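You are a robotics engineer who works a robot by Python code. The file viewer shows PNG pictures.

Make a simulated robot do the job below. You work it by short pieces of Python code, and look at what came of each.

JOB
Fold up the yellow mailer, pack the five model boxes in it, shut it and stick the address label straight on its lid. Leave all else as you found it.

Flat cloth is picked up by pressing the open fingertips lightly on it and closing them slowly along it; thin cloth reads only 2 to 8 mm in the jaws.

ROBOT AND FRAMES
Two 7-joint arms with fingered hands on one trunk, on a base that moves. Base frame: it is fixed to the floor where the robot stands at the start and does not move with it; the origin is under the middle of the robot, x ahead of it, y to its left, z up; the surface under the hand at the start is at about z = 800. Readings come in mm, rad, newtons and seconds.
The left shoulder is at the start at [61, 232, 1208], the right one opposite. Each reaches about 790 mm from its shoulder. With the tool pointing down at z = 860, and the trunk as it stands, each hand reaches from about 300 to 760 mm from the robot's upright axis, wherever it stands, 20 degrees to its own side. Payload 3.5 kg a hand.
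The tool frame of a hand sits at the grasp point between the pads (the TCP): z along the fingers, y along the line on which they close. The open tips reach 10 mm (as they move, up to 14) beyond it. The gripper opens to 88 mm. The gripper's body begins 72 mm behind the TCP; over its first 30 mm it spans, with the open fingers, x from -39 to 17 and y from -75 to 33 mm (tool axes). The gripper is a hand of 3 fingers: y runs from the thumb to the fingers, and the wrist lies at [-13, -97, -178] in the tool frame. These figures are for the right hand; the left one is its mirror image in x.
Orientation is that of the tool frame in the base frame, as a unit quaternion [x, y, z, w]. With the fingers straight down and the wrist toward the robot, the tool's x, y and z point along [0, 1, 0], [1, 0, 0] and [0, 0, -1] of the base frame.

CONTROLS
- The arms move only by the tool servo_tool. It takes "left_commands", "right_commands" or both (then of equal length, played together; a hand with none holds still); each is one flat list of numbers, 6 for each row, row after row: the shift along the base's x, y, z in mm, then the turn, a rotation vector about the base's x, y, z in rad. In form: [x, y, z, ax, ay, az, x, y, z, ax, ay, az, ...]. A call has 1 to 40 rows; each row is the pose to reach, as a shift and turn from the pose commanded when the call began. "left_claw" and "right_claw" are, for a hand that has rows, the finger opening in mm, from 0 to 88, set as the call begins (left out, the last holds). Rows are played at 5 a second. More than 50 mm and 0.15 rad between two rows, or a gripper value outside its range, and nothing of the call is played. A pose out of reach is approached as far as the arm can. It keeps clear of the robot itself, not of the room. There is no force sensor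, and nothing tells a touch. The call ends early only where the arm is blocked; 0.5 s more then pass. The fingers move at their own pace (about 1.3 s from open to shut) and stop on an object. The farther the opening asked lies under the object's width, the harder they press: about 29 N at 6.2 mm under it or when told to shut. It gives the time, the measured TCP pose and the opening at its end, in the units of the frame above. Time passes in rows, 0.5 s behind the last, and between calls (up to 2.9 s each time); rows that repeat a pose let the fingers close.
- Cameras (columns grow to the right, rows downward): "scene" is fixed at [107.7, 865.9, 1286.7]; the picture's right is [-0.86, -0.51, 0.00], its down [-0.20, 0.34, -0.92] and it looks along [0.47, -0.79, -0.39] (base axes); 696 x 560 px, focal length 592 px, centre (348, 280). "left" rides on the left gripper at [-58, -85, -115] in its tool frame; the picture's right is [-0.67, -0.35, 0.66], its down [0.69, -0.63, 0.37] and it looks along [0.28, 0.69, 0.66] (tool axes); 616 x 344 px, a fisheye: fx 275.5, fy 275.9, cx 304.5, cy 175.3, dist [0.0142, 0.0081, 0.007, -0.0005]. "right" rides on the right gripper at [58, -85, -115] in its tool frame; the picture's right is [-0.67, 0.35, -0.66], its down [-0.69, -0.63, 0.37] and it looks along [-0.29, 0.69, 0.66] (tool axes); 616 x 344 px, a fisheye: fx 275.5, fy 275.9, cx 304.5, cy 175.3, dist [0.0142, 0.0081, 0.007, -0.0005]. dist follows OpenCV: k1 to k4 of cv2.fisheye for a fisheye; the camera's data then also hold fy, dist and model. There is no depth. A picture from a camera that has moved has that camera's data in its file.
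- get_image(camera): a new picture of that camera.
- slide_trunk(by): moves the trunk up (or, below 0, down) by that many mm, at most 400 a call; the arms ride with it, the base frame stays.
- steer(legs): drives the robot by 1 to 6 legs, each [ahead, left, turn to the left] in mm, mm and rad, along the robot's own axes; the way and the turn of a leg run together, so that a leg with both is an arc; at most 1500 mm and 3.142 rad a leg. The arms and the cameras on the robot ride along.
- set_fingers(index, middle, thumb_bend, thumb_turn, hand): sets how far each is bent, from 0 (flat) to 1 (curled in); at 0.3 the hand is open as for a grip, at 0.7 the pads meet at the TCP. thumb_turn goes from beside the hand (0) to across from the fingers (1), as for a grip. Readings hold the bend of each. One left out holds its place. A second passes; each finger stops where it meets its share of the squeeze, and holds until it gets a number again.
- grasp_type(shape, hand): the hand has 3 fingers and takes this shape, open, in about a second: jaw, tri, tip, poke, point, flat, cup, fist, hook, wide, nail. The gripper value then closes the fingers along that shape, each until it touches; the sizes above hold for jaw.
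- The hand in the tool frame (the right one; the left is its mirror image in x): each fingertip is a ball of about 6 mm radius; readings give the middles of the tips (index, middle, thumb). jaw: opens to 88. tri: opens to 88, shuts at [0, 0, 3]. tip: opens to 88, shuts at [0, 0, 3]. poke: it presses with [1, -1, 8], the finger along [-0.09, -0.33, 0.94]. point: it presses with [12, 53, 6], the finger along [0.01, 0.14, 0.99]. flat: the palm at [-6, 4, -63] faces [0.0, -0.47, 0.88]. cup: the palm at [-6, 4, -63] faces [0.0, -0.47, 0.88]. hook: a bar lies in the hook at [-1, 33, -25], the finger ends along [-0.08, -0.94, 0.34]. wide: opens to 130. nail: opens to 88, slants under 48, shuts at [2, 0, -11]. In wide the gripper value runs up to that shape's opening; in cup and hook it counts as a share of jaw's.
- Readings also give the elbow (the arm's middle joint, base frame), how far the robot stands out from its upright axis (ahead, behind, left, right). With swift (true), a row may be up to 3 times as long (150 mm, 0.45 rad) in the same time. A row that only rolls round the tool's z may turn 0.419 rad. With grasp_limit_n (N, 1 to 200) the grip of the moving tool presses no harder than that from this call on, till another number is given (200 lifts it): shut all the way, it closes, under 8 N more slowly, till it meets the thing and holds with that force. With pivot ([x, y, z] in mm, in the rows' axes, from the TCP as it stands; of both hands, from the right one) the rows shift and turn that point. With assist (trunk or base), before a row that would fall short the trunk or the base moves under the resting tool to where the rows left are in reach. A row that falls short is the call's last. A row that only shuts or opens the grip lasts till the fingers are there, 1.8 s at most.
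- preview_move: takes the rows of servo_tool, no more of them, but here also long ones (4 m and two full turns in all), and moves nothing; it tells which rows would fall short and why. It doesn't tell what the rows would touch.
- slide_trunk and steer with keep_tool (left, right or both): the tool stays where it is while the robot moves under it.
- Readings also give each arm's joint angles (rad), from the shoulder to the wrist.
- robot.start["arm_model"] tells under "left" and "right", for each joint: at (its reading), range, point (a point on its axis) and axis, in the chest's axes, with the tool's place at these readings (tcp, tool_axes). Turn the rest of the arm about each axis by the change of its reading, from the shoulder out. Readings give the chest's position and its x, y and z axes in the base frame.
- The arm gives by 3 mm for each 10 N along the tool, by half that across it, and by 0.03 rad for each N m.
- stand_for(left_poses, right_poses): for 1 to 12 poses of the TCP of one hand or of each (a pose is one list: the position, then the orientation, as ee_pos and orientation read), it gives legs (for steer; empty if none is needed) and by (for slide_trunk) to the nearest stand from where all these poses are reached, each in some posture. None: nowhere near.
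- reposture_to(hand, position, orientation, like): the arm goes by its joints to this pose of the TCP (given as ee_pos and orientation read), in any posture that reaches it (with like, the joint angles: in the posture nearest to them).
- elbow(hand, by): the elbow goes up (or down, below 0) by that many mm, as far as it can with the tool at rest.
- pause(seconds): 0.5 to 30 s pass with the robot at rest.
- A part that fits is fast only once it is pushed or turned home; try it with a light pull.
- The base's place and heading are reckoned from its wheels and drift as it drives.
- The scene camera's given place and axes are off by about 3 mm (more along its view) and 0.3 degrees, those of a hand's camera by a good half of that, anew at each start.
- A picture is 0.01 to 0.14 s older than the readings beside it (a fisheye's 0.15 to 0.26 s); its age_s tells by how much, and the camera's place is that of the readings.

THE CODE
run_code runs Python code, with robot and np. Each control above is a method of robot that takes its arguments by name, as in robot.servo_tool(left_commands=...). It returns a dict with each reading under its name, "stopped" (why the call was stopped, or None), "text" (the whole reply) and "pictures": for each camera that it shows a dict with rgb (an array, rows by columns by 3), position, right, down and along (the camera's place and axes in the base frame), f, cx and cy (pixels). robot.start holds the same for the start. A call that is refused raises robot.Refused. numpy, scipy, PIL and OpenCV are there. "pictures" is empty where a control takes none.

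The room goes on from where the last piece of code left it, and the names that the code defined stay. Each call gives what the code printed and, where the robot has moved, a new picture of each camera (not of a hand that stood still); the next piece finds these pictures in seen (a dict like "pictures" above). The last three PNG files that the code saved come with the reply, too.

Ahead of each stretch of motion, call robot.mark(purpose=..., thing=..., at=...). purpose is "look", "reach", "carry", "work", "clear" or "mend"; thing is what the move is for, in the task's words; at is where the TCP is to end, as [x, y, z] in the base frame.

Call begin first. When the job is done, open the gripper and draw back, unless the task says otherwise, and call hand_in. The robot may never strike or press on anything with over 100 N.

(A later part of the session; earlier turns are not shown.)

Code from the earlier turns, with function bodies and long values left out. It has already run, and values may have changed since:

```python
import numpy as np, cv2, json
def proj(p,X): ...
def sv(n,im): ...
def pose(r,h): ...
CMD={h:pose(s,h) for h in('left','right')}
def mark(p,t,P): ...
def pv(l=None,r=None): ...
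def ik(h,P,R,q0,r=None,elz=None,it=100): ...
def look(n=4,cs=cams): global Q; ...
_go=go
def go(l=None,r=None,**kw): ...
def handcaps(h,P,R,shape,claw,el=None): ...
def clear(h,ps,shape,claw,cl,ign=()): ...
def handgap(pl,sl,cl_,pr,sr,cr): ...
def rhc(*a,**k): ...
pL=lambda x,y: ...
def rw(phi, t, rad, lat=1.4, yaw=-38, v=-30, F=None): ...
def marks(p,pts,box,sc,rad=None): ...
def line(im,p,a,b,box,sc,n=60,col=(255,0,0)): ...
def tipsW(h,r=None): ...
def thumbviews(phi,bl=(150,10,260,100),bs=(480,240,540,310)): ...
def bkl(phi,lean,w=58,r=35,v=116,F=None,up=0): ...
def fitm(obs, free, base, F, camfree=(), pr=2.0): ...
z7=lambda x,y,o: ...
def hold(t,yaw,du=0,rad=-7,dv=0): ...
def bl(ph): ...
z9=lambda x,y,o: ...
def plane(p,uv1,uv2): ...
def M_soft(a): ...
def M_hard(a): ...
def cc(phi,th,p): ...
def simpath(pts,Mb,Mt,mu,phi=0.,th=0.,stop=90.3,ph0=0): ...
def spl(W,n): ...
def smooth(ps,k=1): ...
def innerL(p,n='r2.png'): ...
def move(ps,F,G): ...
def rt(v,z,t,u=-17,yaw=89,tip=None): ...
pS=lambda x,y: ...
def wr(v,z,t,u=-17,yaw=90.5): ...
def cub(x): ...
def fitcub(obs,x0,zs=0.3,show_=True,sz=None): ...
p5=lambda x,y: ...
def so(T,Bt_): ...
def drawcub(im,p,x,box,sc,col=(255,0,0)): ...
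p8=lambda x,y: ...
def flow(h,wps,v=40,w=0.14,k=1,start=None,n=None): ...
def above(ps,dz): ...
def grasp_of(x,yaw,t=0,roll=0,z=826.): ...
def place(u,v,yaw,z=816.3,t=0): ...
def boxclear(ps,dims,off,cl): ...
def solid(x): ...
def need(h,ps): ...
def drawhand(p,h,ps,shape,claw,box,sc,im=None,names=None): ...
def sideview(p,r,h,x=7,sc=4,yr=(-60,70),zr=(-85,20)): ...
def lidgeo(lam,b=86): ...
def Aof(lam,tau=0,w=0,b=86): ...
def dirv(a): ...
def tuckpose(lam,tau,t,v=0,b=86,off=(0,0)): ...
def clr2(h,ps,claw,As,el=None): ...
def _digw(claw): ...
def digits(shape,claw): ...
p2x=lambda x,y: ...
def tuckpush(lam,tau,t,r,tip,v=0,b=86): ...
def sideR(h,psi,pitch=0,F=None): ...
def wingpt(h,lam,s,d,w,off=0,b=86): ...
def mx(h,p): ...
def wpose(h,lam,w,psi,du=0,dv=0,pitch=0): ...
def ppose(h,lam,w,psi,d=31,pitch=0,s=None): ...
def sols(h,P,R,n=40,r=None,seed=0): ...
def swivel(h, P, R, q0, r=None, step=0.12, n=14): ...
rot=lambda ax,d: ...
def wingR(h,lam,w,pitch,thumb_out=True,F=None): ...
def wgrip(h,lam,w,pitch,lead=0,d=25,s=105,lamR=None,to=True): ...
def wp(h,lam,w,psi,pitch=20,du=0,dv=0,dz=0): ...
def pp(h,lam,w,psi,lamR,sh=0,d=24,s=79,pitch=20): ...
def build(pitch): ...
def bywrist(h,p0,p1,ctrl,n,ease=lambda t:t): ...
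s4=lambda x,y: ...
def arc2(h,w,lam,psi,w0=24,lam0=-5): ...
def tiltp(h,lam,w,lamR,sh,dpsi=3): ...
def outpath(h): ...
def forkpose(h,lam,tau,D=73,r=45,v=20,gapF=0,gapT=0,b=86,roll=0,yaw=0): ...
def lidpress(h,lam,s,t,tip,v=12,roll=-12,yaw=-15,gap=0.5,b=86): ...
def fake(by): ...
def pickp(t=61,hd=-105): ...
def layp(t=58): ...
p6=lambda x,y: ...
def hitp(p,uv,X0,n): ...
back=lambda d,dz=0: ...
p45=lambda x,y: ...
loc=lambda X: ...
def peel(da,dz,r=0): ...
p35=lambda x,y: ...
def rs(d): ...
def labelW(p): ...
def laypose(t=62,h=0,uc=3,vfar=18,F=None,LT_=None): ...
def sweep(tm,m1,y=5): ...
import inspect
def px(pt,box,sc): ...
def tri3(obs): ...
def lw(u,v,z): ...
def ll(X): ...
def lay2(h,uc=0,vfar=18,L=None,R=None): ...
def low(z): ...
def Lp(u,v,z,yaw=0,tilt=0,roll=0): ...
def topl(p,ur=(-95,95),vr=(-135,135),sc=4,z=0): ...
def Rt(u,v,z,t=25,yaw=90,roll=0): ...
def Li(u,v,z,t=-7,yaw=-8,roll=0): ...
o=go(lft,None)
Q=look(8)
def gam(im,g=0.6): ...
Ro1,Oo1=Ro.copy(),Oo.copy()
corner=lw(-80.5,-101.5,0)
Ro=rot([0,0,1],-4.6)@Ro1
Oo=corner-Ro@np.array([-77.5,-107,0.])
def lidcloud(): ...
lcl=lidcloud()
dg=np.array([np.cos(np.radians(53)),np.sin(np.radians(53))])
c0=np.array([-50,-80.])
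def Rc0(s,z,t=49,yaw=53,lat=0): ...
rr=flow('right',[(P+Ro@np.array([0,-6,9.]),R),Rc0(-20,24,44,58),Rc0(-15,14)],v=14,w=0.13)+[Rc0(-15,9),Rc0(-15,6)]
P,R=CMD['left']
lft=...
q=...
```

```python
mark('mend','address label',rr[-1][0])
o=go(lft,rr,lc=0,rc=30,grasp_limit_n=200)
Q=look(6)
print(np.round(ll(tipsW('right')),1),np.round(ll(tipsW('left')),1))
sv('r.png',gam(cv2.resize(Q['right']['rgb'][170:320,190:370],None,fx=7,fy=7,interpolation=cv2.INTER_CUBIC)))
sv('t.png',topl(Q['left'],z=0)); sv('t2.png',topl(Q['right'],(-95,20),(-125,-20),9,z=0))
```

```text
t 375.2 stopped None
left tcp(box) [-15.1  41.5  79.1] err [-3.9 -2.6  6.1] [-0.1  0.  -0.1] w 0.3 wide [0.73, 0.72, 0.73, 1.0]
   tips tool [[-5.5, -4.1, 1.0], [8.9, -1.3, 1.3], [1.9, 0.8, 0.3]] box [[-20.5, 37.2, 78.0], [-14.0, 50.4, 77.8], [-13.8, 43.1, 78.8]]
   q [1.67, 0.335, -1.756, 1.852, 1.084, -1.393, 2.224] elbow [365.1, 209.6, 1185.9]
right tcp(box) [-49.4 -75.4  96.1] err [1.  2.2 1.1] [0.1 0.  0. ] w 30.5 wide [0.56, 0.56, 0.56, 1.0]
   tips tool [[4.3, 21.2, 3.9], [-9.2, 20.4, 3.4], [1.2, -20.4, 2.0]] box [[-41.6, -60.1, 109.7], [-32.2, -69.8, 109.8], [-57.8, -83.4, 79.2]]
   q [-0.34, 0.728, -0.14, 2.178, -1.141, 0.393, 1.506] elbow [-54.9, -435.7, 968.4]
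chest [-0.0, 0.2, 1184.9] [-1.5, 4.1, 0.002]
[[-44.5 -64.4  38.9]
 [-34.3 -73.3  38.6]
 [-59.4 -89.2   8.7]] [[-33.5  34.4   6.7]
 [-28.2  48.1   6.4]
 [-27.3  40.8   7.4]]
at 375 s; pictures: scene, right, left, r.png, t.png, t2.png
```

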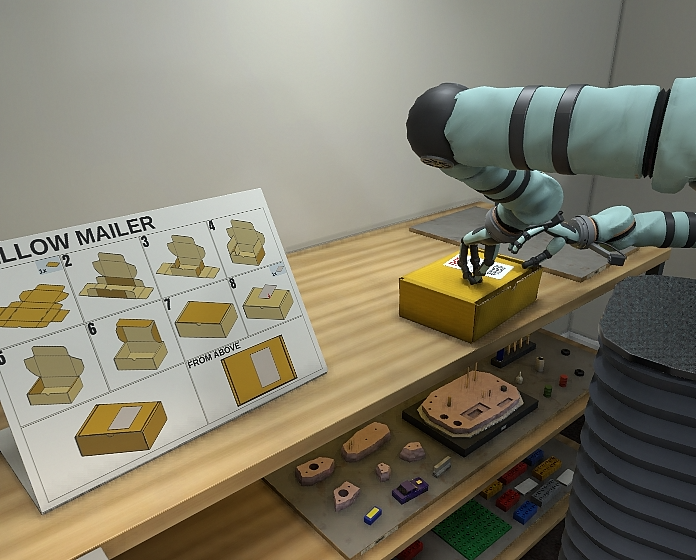

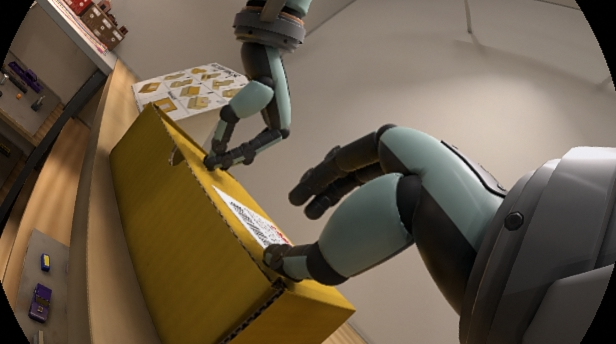

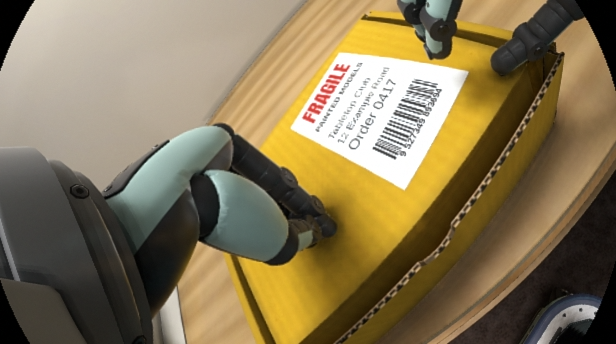

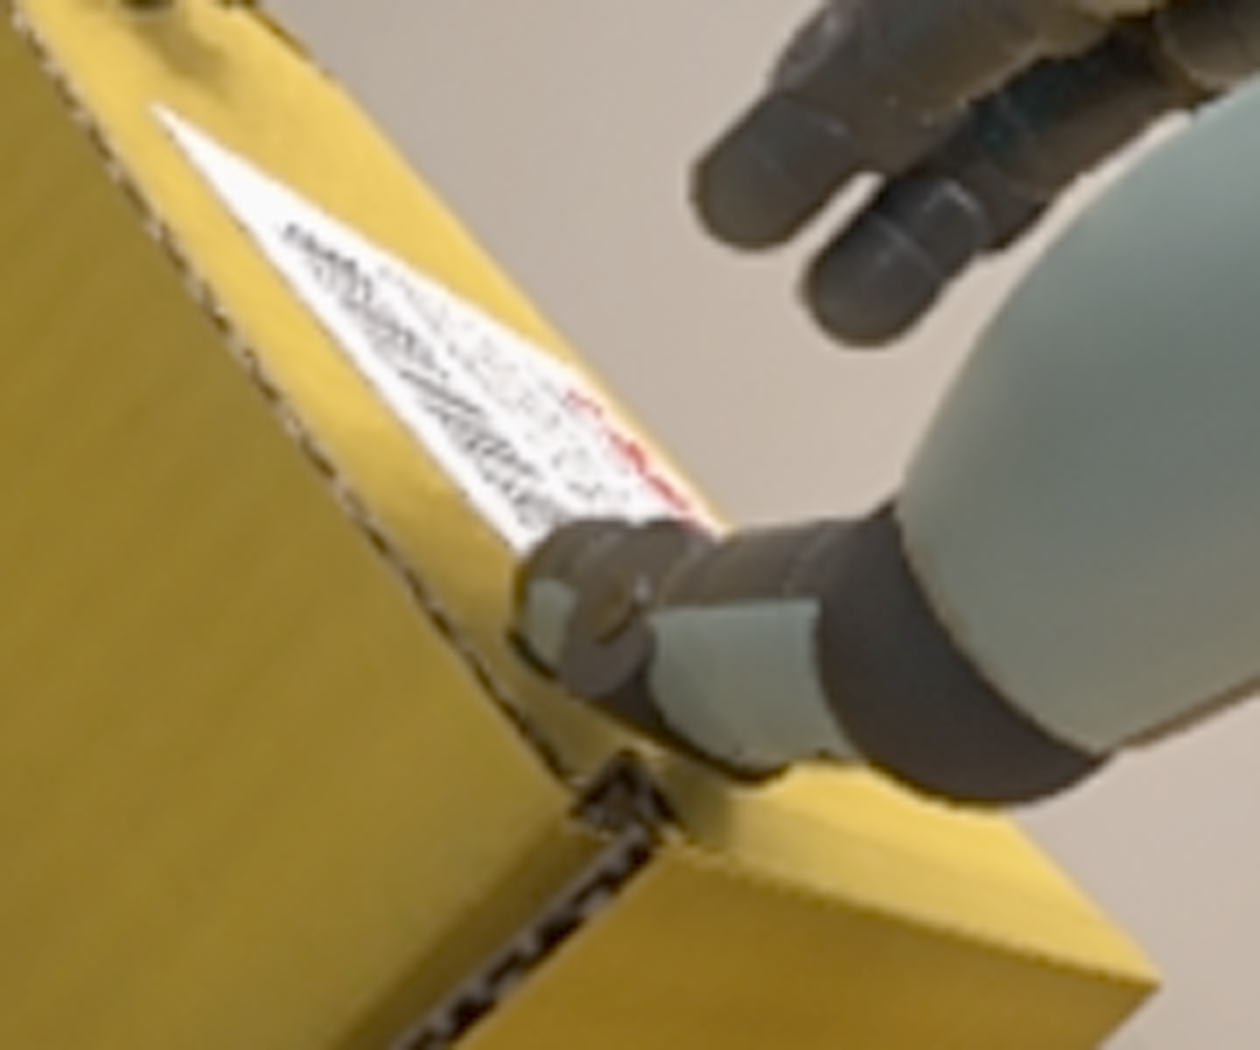

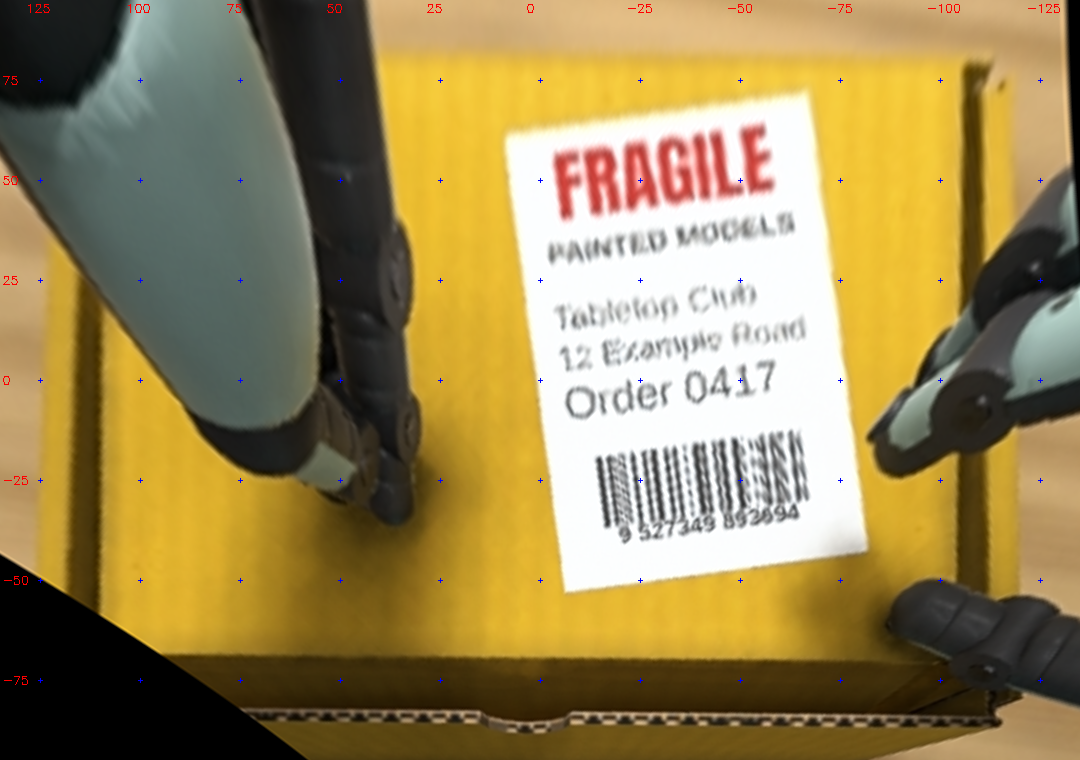

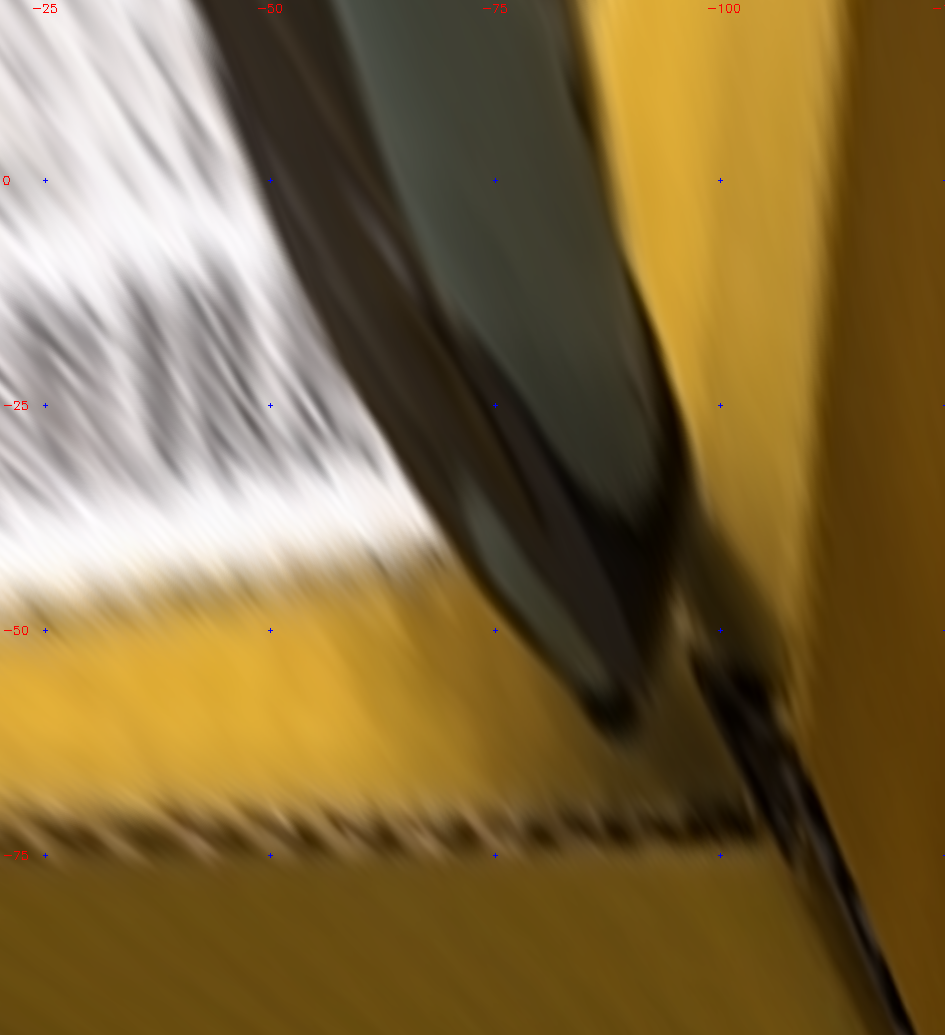

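```python
sv('l.png',gam(cv2.resize(Q['left']['rgb'][0:130,420:600],None,fx=7,fy=7,interpolation=cv2.INTER_CUBIC),0.7))
sv('s.png',gam(cv2.resize(Q['scene']['rgb'][225:350,390:560],None,fx=7,fy=7,interpolation=cv2.INTER_CUBIC),0.8))
def fromtop(p,u,v,z=0): return proj(p,lw(u,v,z))
c1L=fromtop(Q['left'],-53,-6.2); X,e=tri3([(Q['left'],c1L),(Q['right'],px((150,99),(190,170),7))]); print('c1',np.round(ll(X),1),e)
print(np.round(ll(Q['left']['position'])),np.round(ll(Q['right']['position'])))
```

```text
c1 [-53.5  -6.2   1.1] [0.1, 0.4]
[-123.   -3.  122.] [-186. -160.   35.]
at 375 s; pictures: l.png, s.png
```

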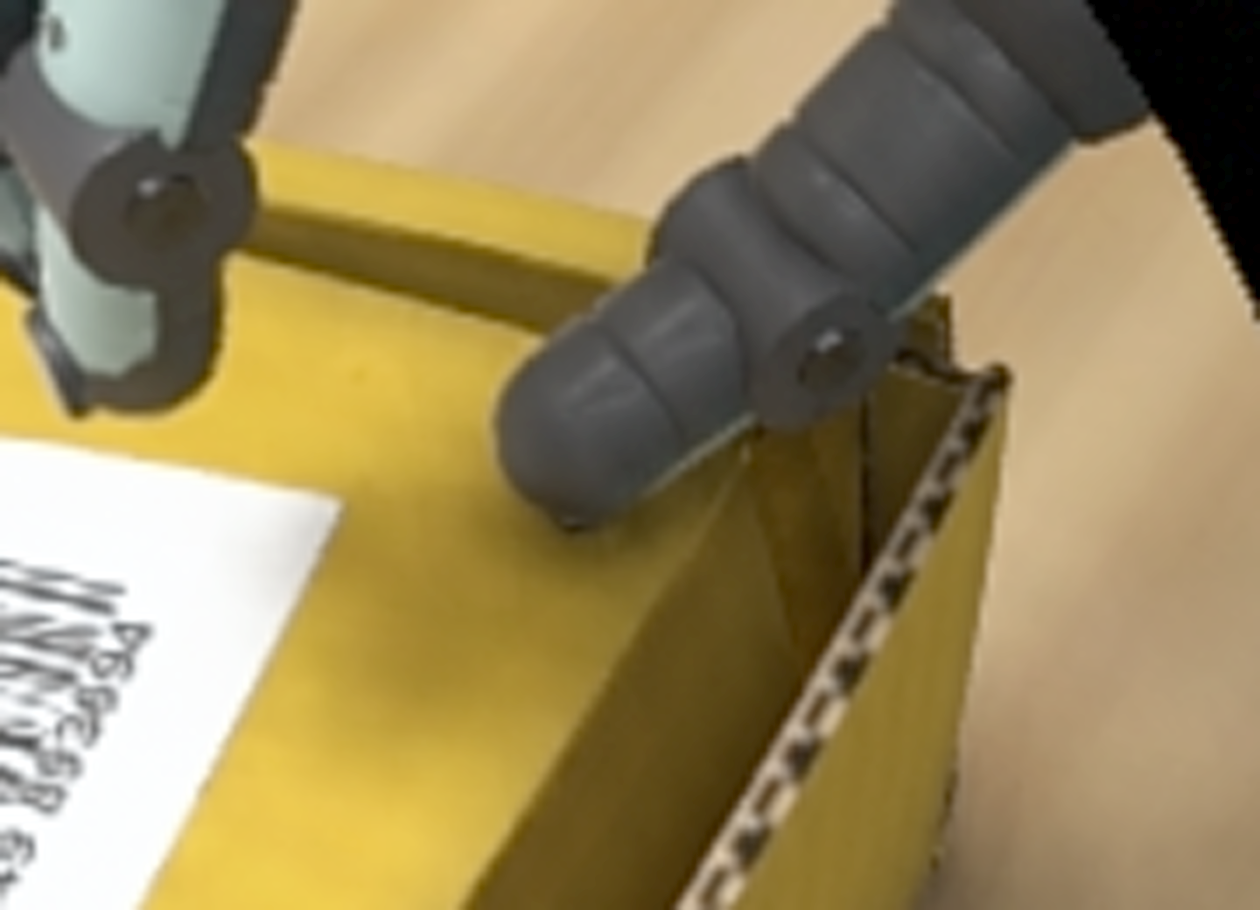

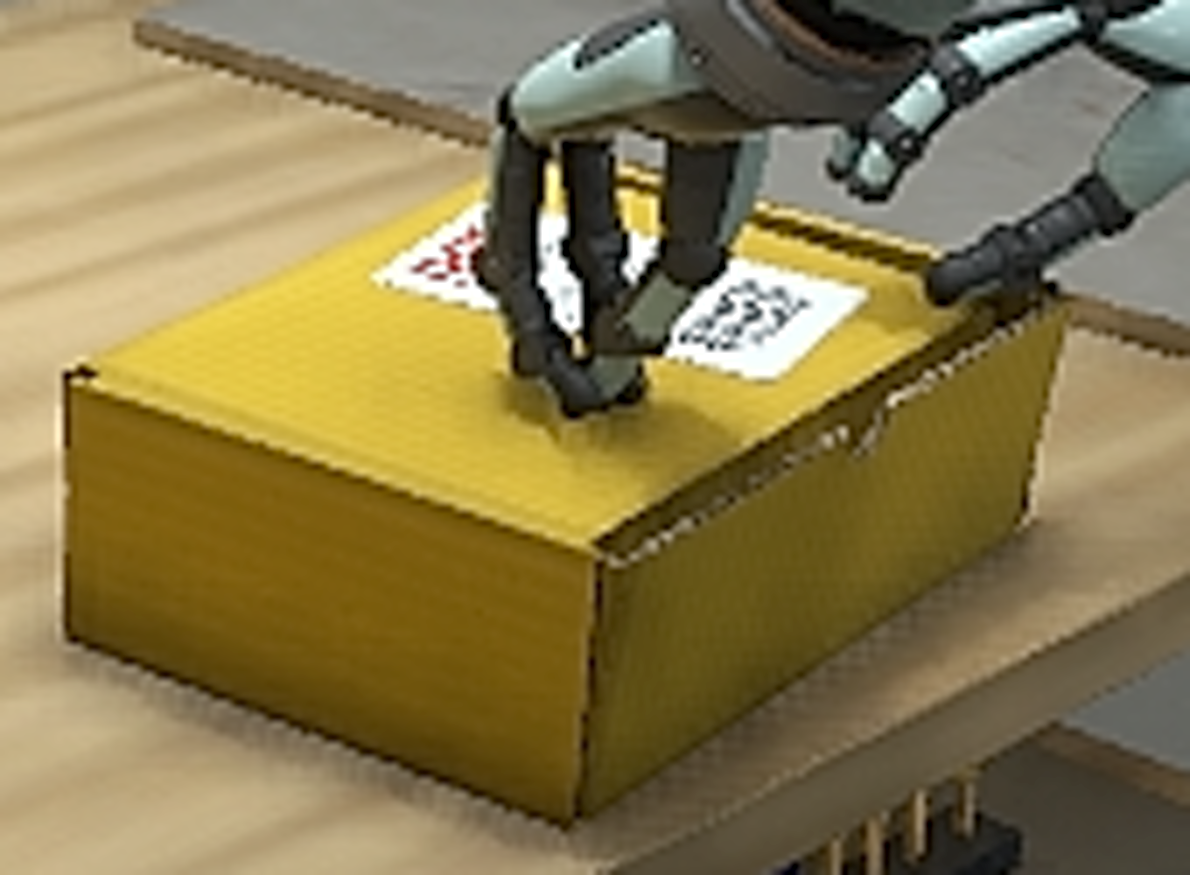

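```python
X,e=tri3([(Q['left'],px((572,528),(420,0),7)),(Q['right'],px((508,634),(190,170),7))]); print('nail corner',np.round(ll(X),1),e)
P,R=pose(o,'right'); print('in tool',np.round((X-P)@R,1))
X,e=tri3([(Q['left'],px((344,501),(420,0),7)),(Q['scene'],px((870,293),(390,225),7))]); print('c0',np.round(ll(X),1),e)
print('c0 on plane',np.round(ll(hitp(Q['left'],px((344,501),(420,0),7),lw(0,0,0.5),Ro[:,2])),1))
X,e=tri3([(Q['left'],px((568,440),(420,0),7)),(Q['scene'],px((945,284),(390,225),7))]); print('ball',np.round(ll(X),1),e)
```

```text
nail corner [-61.4 -86.5   0.3] [0.0, 0.1]
in tool [  4.4 -26.2   8.2]
c0 [-43.5 -81.3   1. ] [0.1, 0.8]
c0 on plane [-43.1 -81.6   0.5]
ball [-60.4 -90.    6. ] [0.1, 0.9]
at 375 s; pictures: none, as the robot has not moved
```

```python
Rprev=Q['right']['rgb'].copy(); Lprev=Q['left']['rgb'].copy()
rr=[Rc0(-12,5,lat=-5),Rc0(-7,4.5,lat=-7.5),Rc0(-3,4.5,lat=-7.5),Rc0(1,4.5,lat=-7.5),Rc0(4,4.5,lat=-7.5)]
print(clear('right',rr,'wide',30,lcl,ign=('th1',)))
mark('mend','address label',rr[-1][0])
o=go(None,rr)
Q=look(6)
print(np.round(ll(tipsW('right')),1))
sv('l.png',gam(cv2.resize(Q['left']['rgb'][20:140,400:560],None,fx=8,fy=8,interpolation=cv2.INTER_CUBIC),0.8))
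sv('r.png',gam(cv2.resize(Q['right']['rgb'][170:320,190:370],None,fx=7,fy=7,interpolation=cv2.INTER_CUBIC)))
sv('t.png',topl(Q['left'],z=0.5))
```

```text
[(2, 'th2', np.str_('top')), (3, 'th2', np.str_('top')), (5, 'th2', np.str_('top')), (5, 'th2', np.str_('lid')), (5, 'th2', np.str_('lid'))]
t 376.6 stopped None
left tcp(box) [-15.2  41.3  79.1] err [-4.  -2.7  6.1] [-0.1 -0.2 -0.1] w 0.3 wide [0.73, 0.72, 0.74, 1.0]
   tips tool [[-5.5, -4.1, 1.0], [8.9, -1.3, 1.3], [1.9, 0.8, 0.3]] box [[-20.6, 37.1, 77.9], [-14.1, 50.3, 77.8], [-13.9, 43.0, 78.8]]
   q [1.669, 0.337, -1.758, 1.85, 1.08, -1.393, 2.224] elbow [365.1, 209.6, 1185.9]
right tcp(box) [-33.6 -70.7  95.1] err [-1.6 -2.1  1. ] [ 0.1  0.1 -0.1] w 33.1 wide [0.56, 0.56, 0.53, 1.0]
   tips tool [[4.3, 21.2, 3.9], [-9.2, 20.4, 3.4], [-0.7, -21.8, 2.4]] box [[-25.8, -55.3, 108.7], [-16.4, -65.1, 108.7], [-41.0, -80.4, 76.9]]
   q [-0.269, 0.757, -0.182, 2.15, -1.148, 0.344, 1.562] elbow [-32.6, -442.7, 966.9]
chest [-1.5, -1.5, 1184.4] [-1.4, 4.1, 0.002]
[[-29.3 -58.2  37.4]
 [-19.  -67.1  37.1]
 [-43.  -84.6   5.9]]
at 377 s; pictures: scene, right, l.png, r.png, t.png
```

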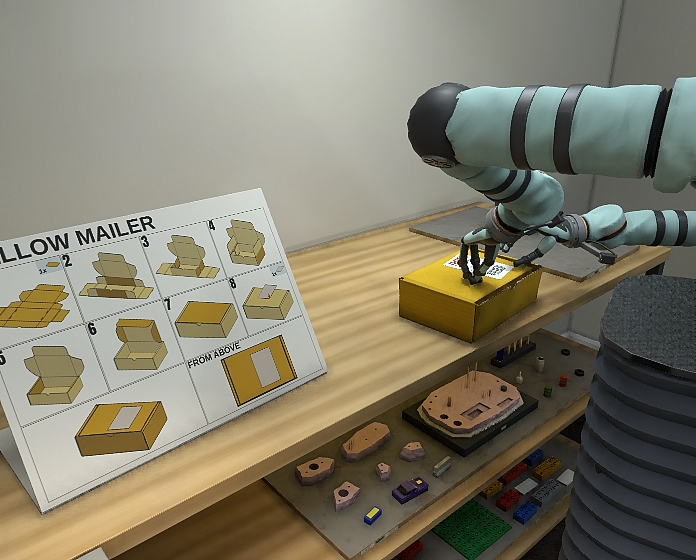

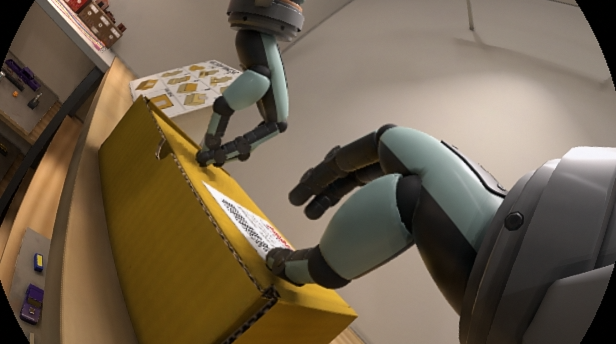

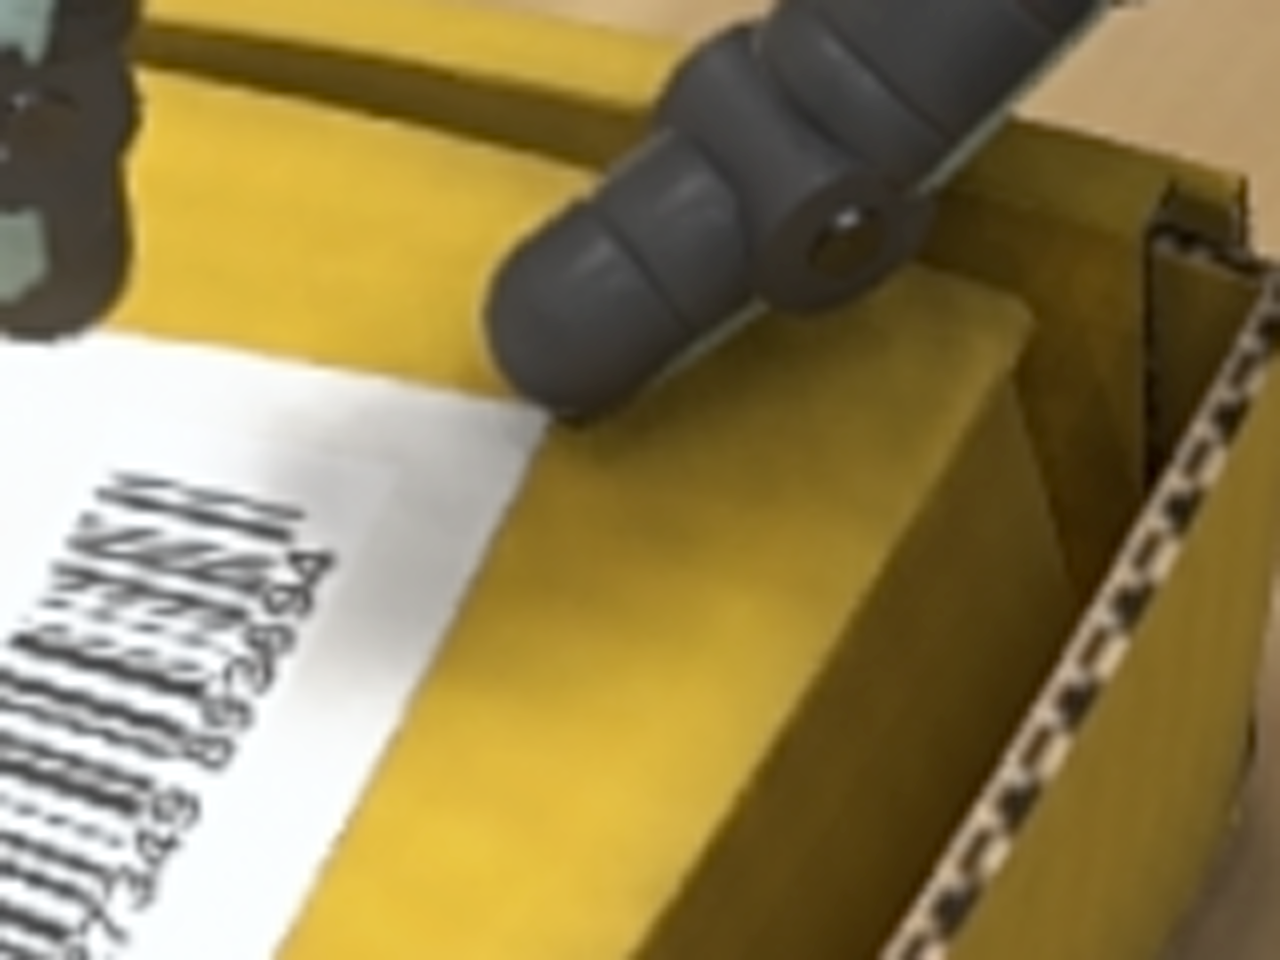

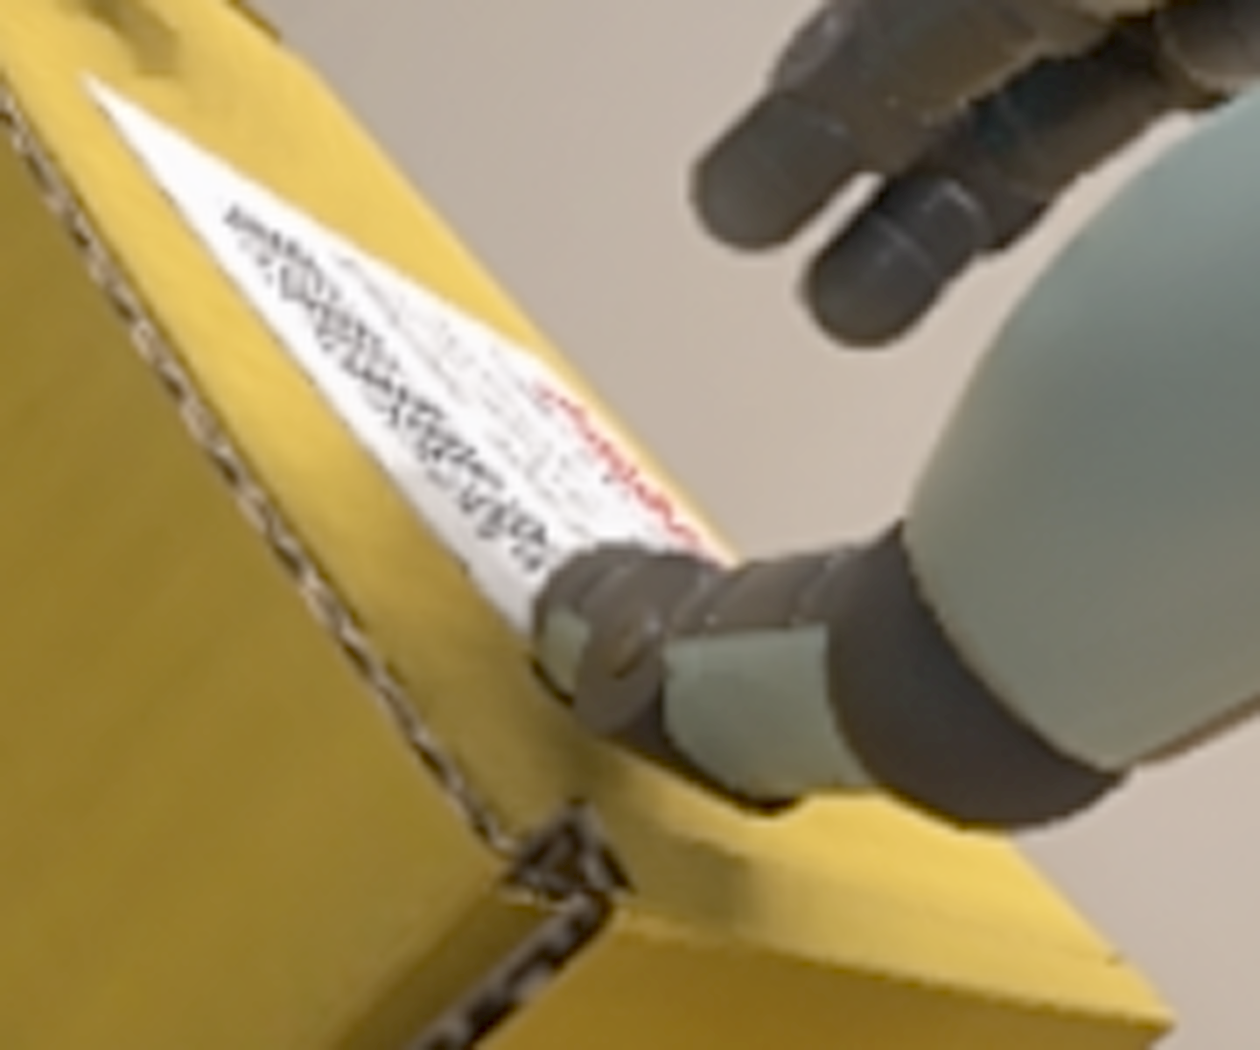

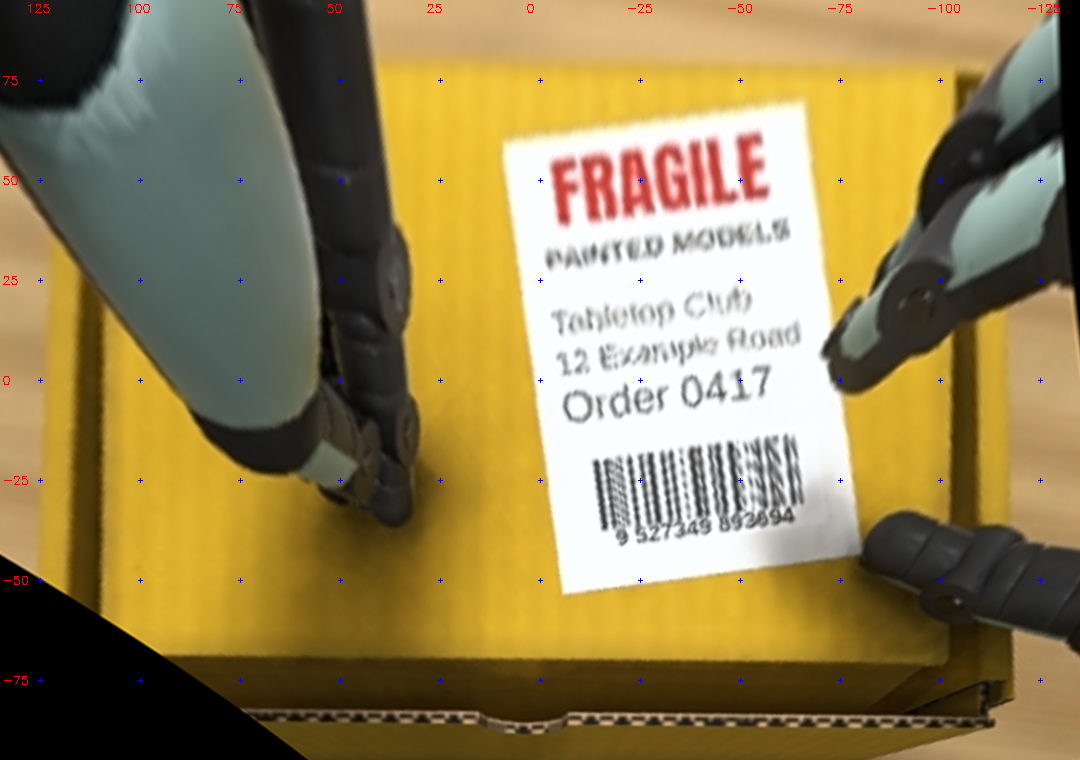

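```python
rr=[Rc0(5.5,3.5,lat=-6.5),Rc0(7,3.5,lat=-6),Rc0(7.5,6.5,lat=-6),Rc0(8,9,lat=-6)]
mark('mend','address label',rr[-1][0])
o=go(None,rr)
Q=look(6)
print(np.round(ll(tipsW('right')),1))
sv('l.png',gam(cv2.resize(Q['left']['rgb'][20:140,400:560],None,fx=8,fy=8,interpolation=cv2.INTER_CUBIC),0.8))
sv('r.png',gam(cv2.resize(Q['right']['rgb'][170:320,190:370],None,fx=7,fy=7,interpolation=cv2.INTER_CUBIC)))
sv('t.png',topl(Q['left'],z=0.5))
```

```text
t 377.9 stopped None
left tcp(box) [-14.3  41.1  81. ] err [-3.1 -2.9  8. ] [-0.1 -0.2 -0.1] w 0.3 wide [0.73, 0.72, 0.74, 1.0]
   tips tool [[-5.5, -4.1, 1.0], [9.4, 0.1, 0.9], [1.4, 1.6, -0.4]] box [[-19.7, 36.9, 79.8], [-11.7, 50.2, 80.1], [-12.4, 42.1, 81.5]]
   q [1.67, 0.337, -1.758, 1.852, 1.08, -1.395, 2.225] elbow [365.1, 209.6, 1185.9]
right tcp(box) [-31.1 -66.1  99.4] err [-0.6 -1.5  0.8] [-0.3  0.2  0. ] w 30.7 wide [0.56, 0.56, 0.56, 1.0]
   tips tool [[4.3, 21.2, 3.9], [-9.2, 20.4, 3.4], [-1.8, -25.0, 2.5]] box [[-23.3, -50.6, 112.9], [-14.0, -60.4, 113.0], [-39.0, -78.2, 78.8]]
   q [-0.248, 0.787, -0.209, 2.166, -1.157, 0.295, 1.611] elbow [-24.5, -448.5, 972.5]
chest [-0.2, -2.9, 1184.0] [-1.4, 4.1, 0.002]
[[-27.1 -53.4  41.6]
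 [-16.9 -62.2  41.3]
 [-41.2 -82.2   7.8]]
at 378 s; pictures: scene, right, l.png, r.png, t.png
```

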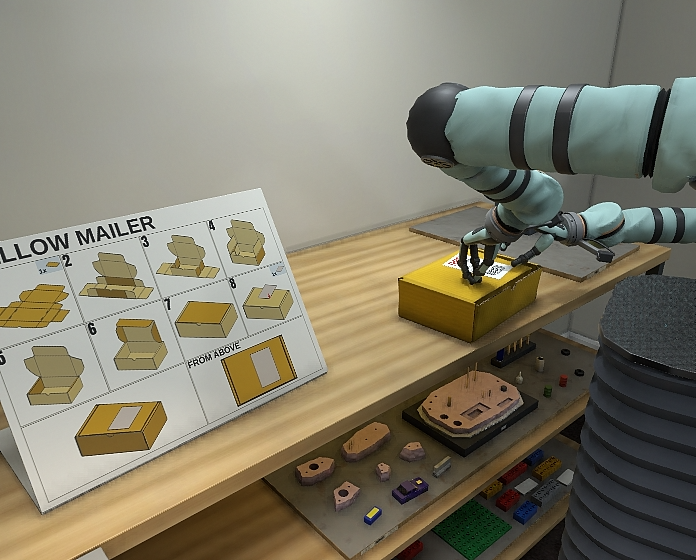

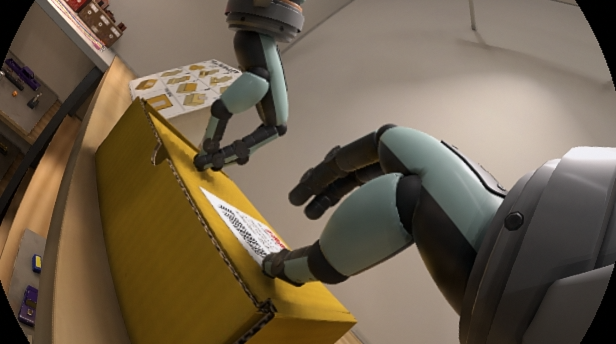

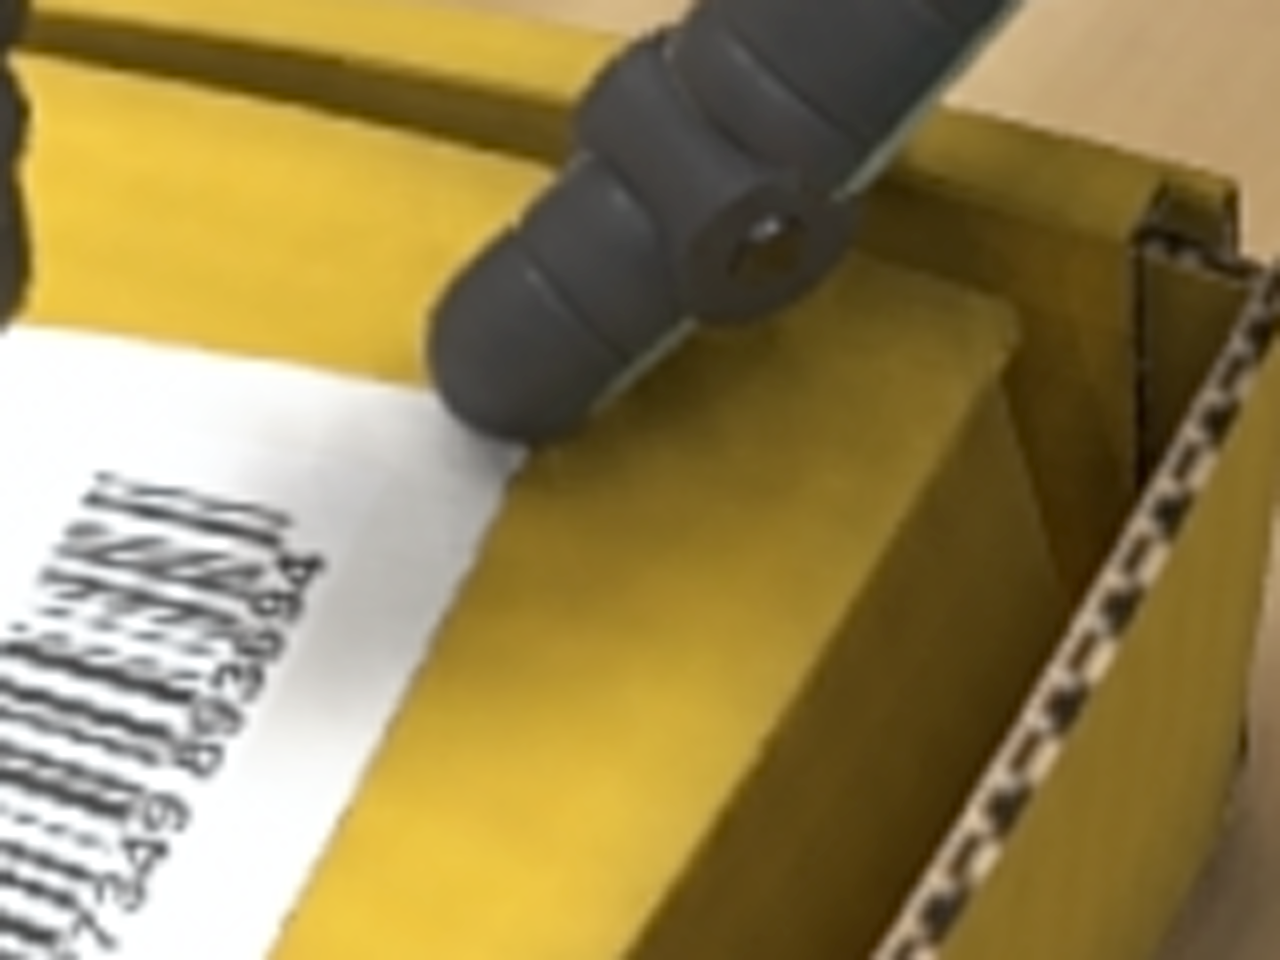

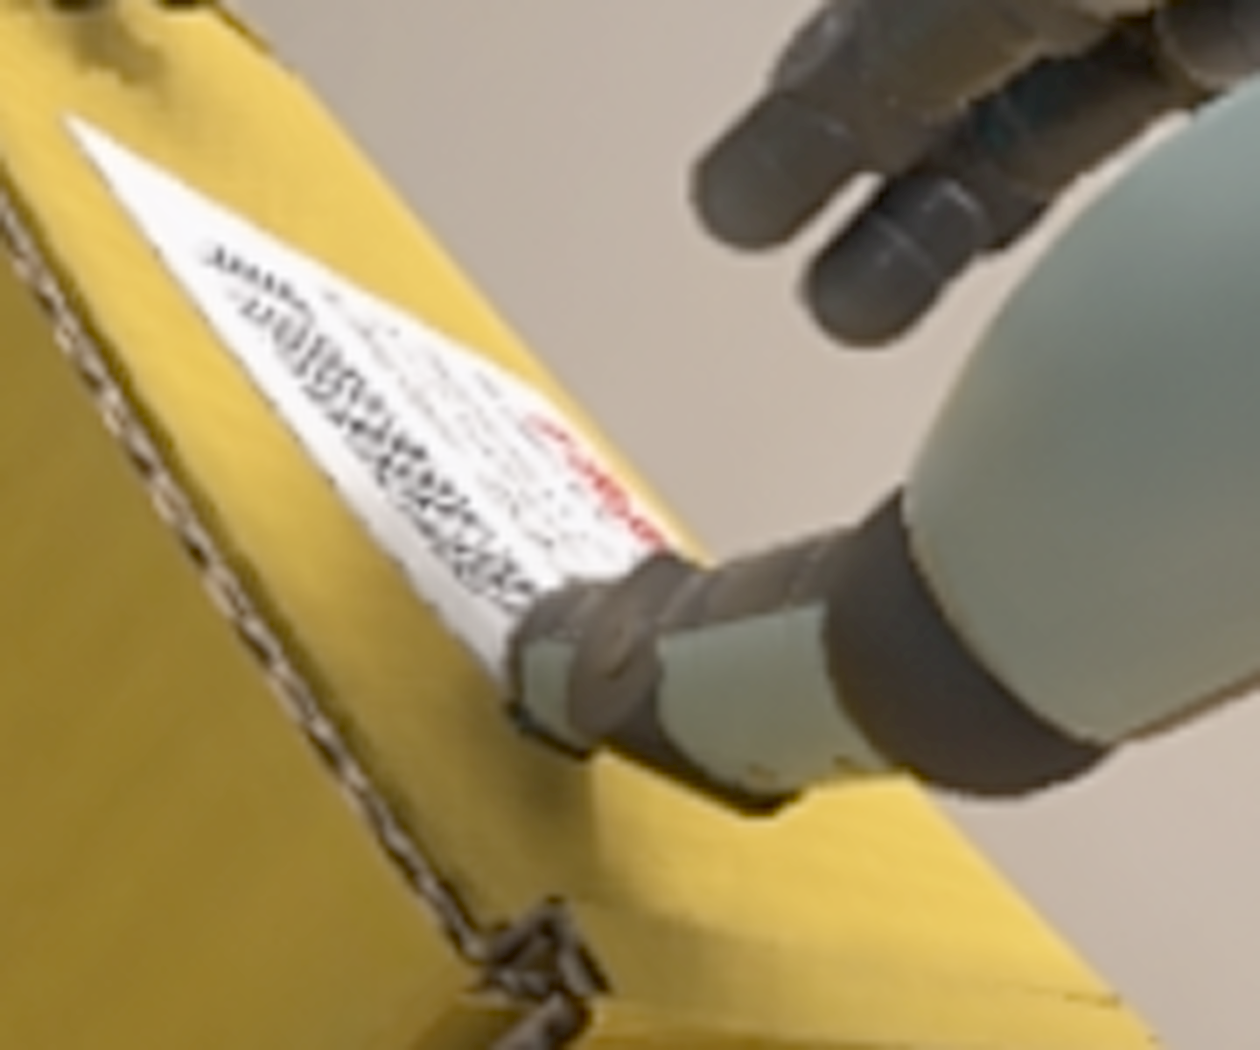

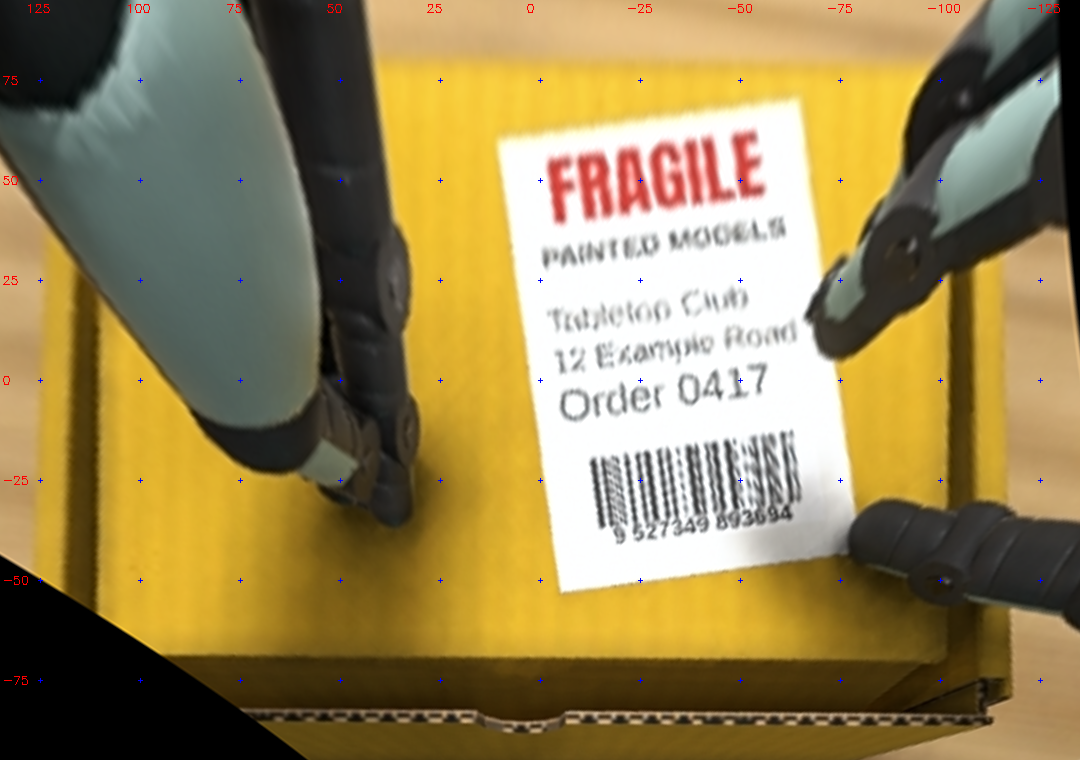

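```python
rr=[Rc0(8,11.5,lat=-6),Rc0(8,14,lat=-6),Rc0(8,16,lat=-6)]
mark('mend','address label',rr[-1][0])
o=go(None,rr)
Q=look(6)
print(np.round(ll(tipsW('right')),1))
sv('l.png',gam(cv2.resize(Q['left']['rgb'][20:140,400:560],None,fx=8,fy=8,interpolation=cv2.INTER_CUBIC),0.8))
sv('r.png',gam(cv2.resize(Q['right']['rgb'][170:320,190:370],None,fx=7,fy=7,interpolation=cv2.INTER_CUBIC)))
sv('t.png',topl(Q['left'],z=0.5))
```

```text
t 379.0 stopped None
left tcp(box) [-14.2  41.3  81. ] err [-3.  -2.8  8. ] [-0.1 -0.1 -0.1] w 0.3 wide [0.73, 0.72, 0.74, 1.0]
   tips tool [[-5.5, -4.1, 1.0], [9.4, 0.1, 0.9], [1.4, 1.6, -0.4]] box [[-19.6, 37.0, 79.9], [-11.6, 50.3, 80.1], [-12.3, 42.2, 81.5]]
   q [1.67, 0.335, -1.756, 1.852, 1.082, -1.395, 2.225] elbow [365.1, 209.6, 1185.9]
right tcp(box) [-29.6 -64.  106.4] err [1.1 0.6 0.8] [ 0.3 -0.1 -0. ] w 30.8 wide [0.56, 0.56, 0.56, 1.0]
   tips tool [[4.3, 21.2, 3.9], [-9.2, 20.4, 3.4], [1.7, -21.2, 1.8]] box [[-21.9, -48.7, 120.1], [-12.5, -58.5, 120.1], [-38.8, -72.1, 88.9]]
   q [-0.244, 0.798, -0.211, 2.178, -1.152, 0.281, 1.627] elbow [-22.4, -452.7, 974.5]
chest [0.1, -0.2, 1183.8] [-1.4, 4.2, 0.002]
[[-25.7 -51.3  48.7]
 [-15.4 -60.1  48.4]
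 [-41.2 -76.2  17.9]]
at 379 s; pictures: scene, right, l.png, r.png, t.png
```

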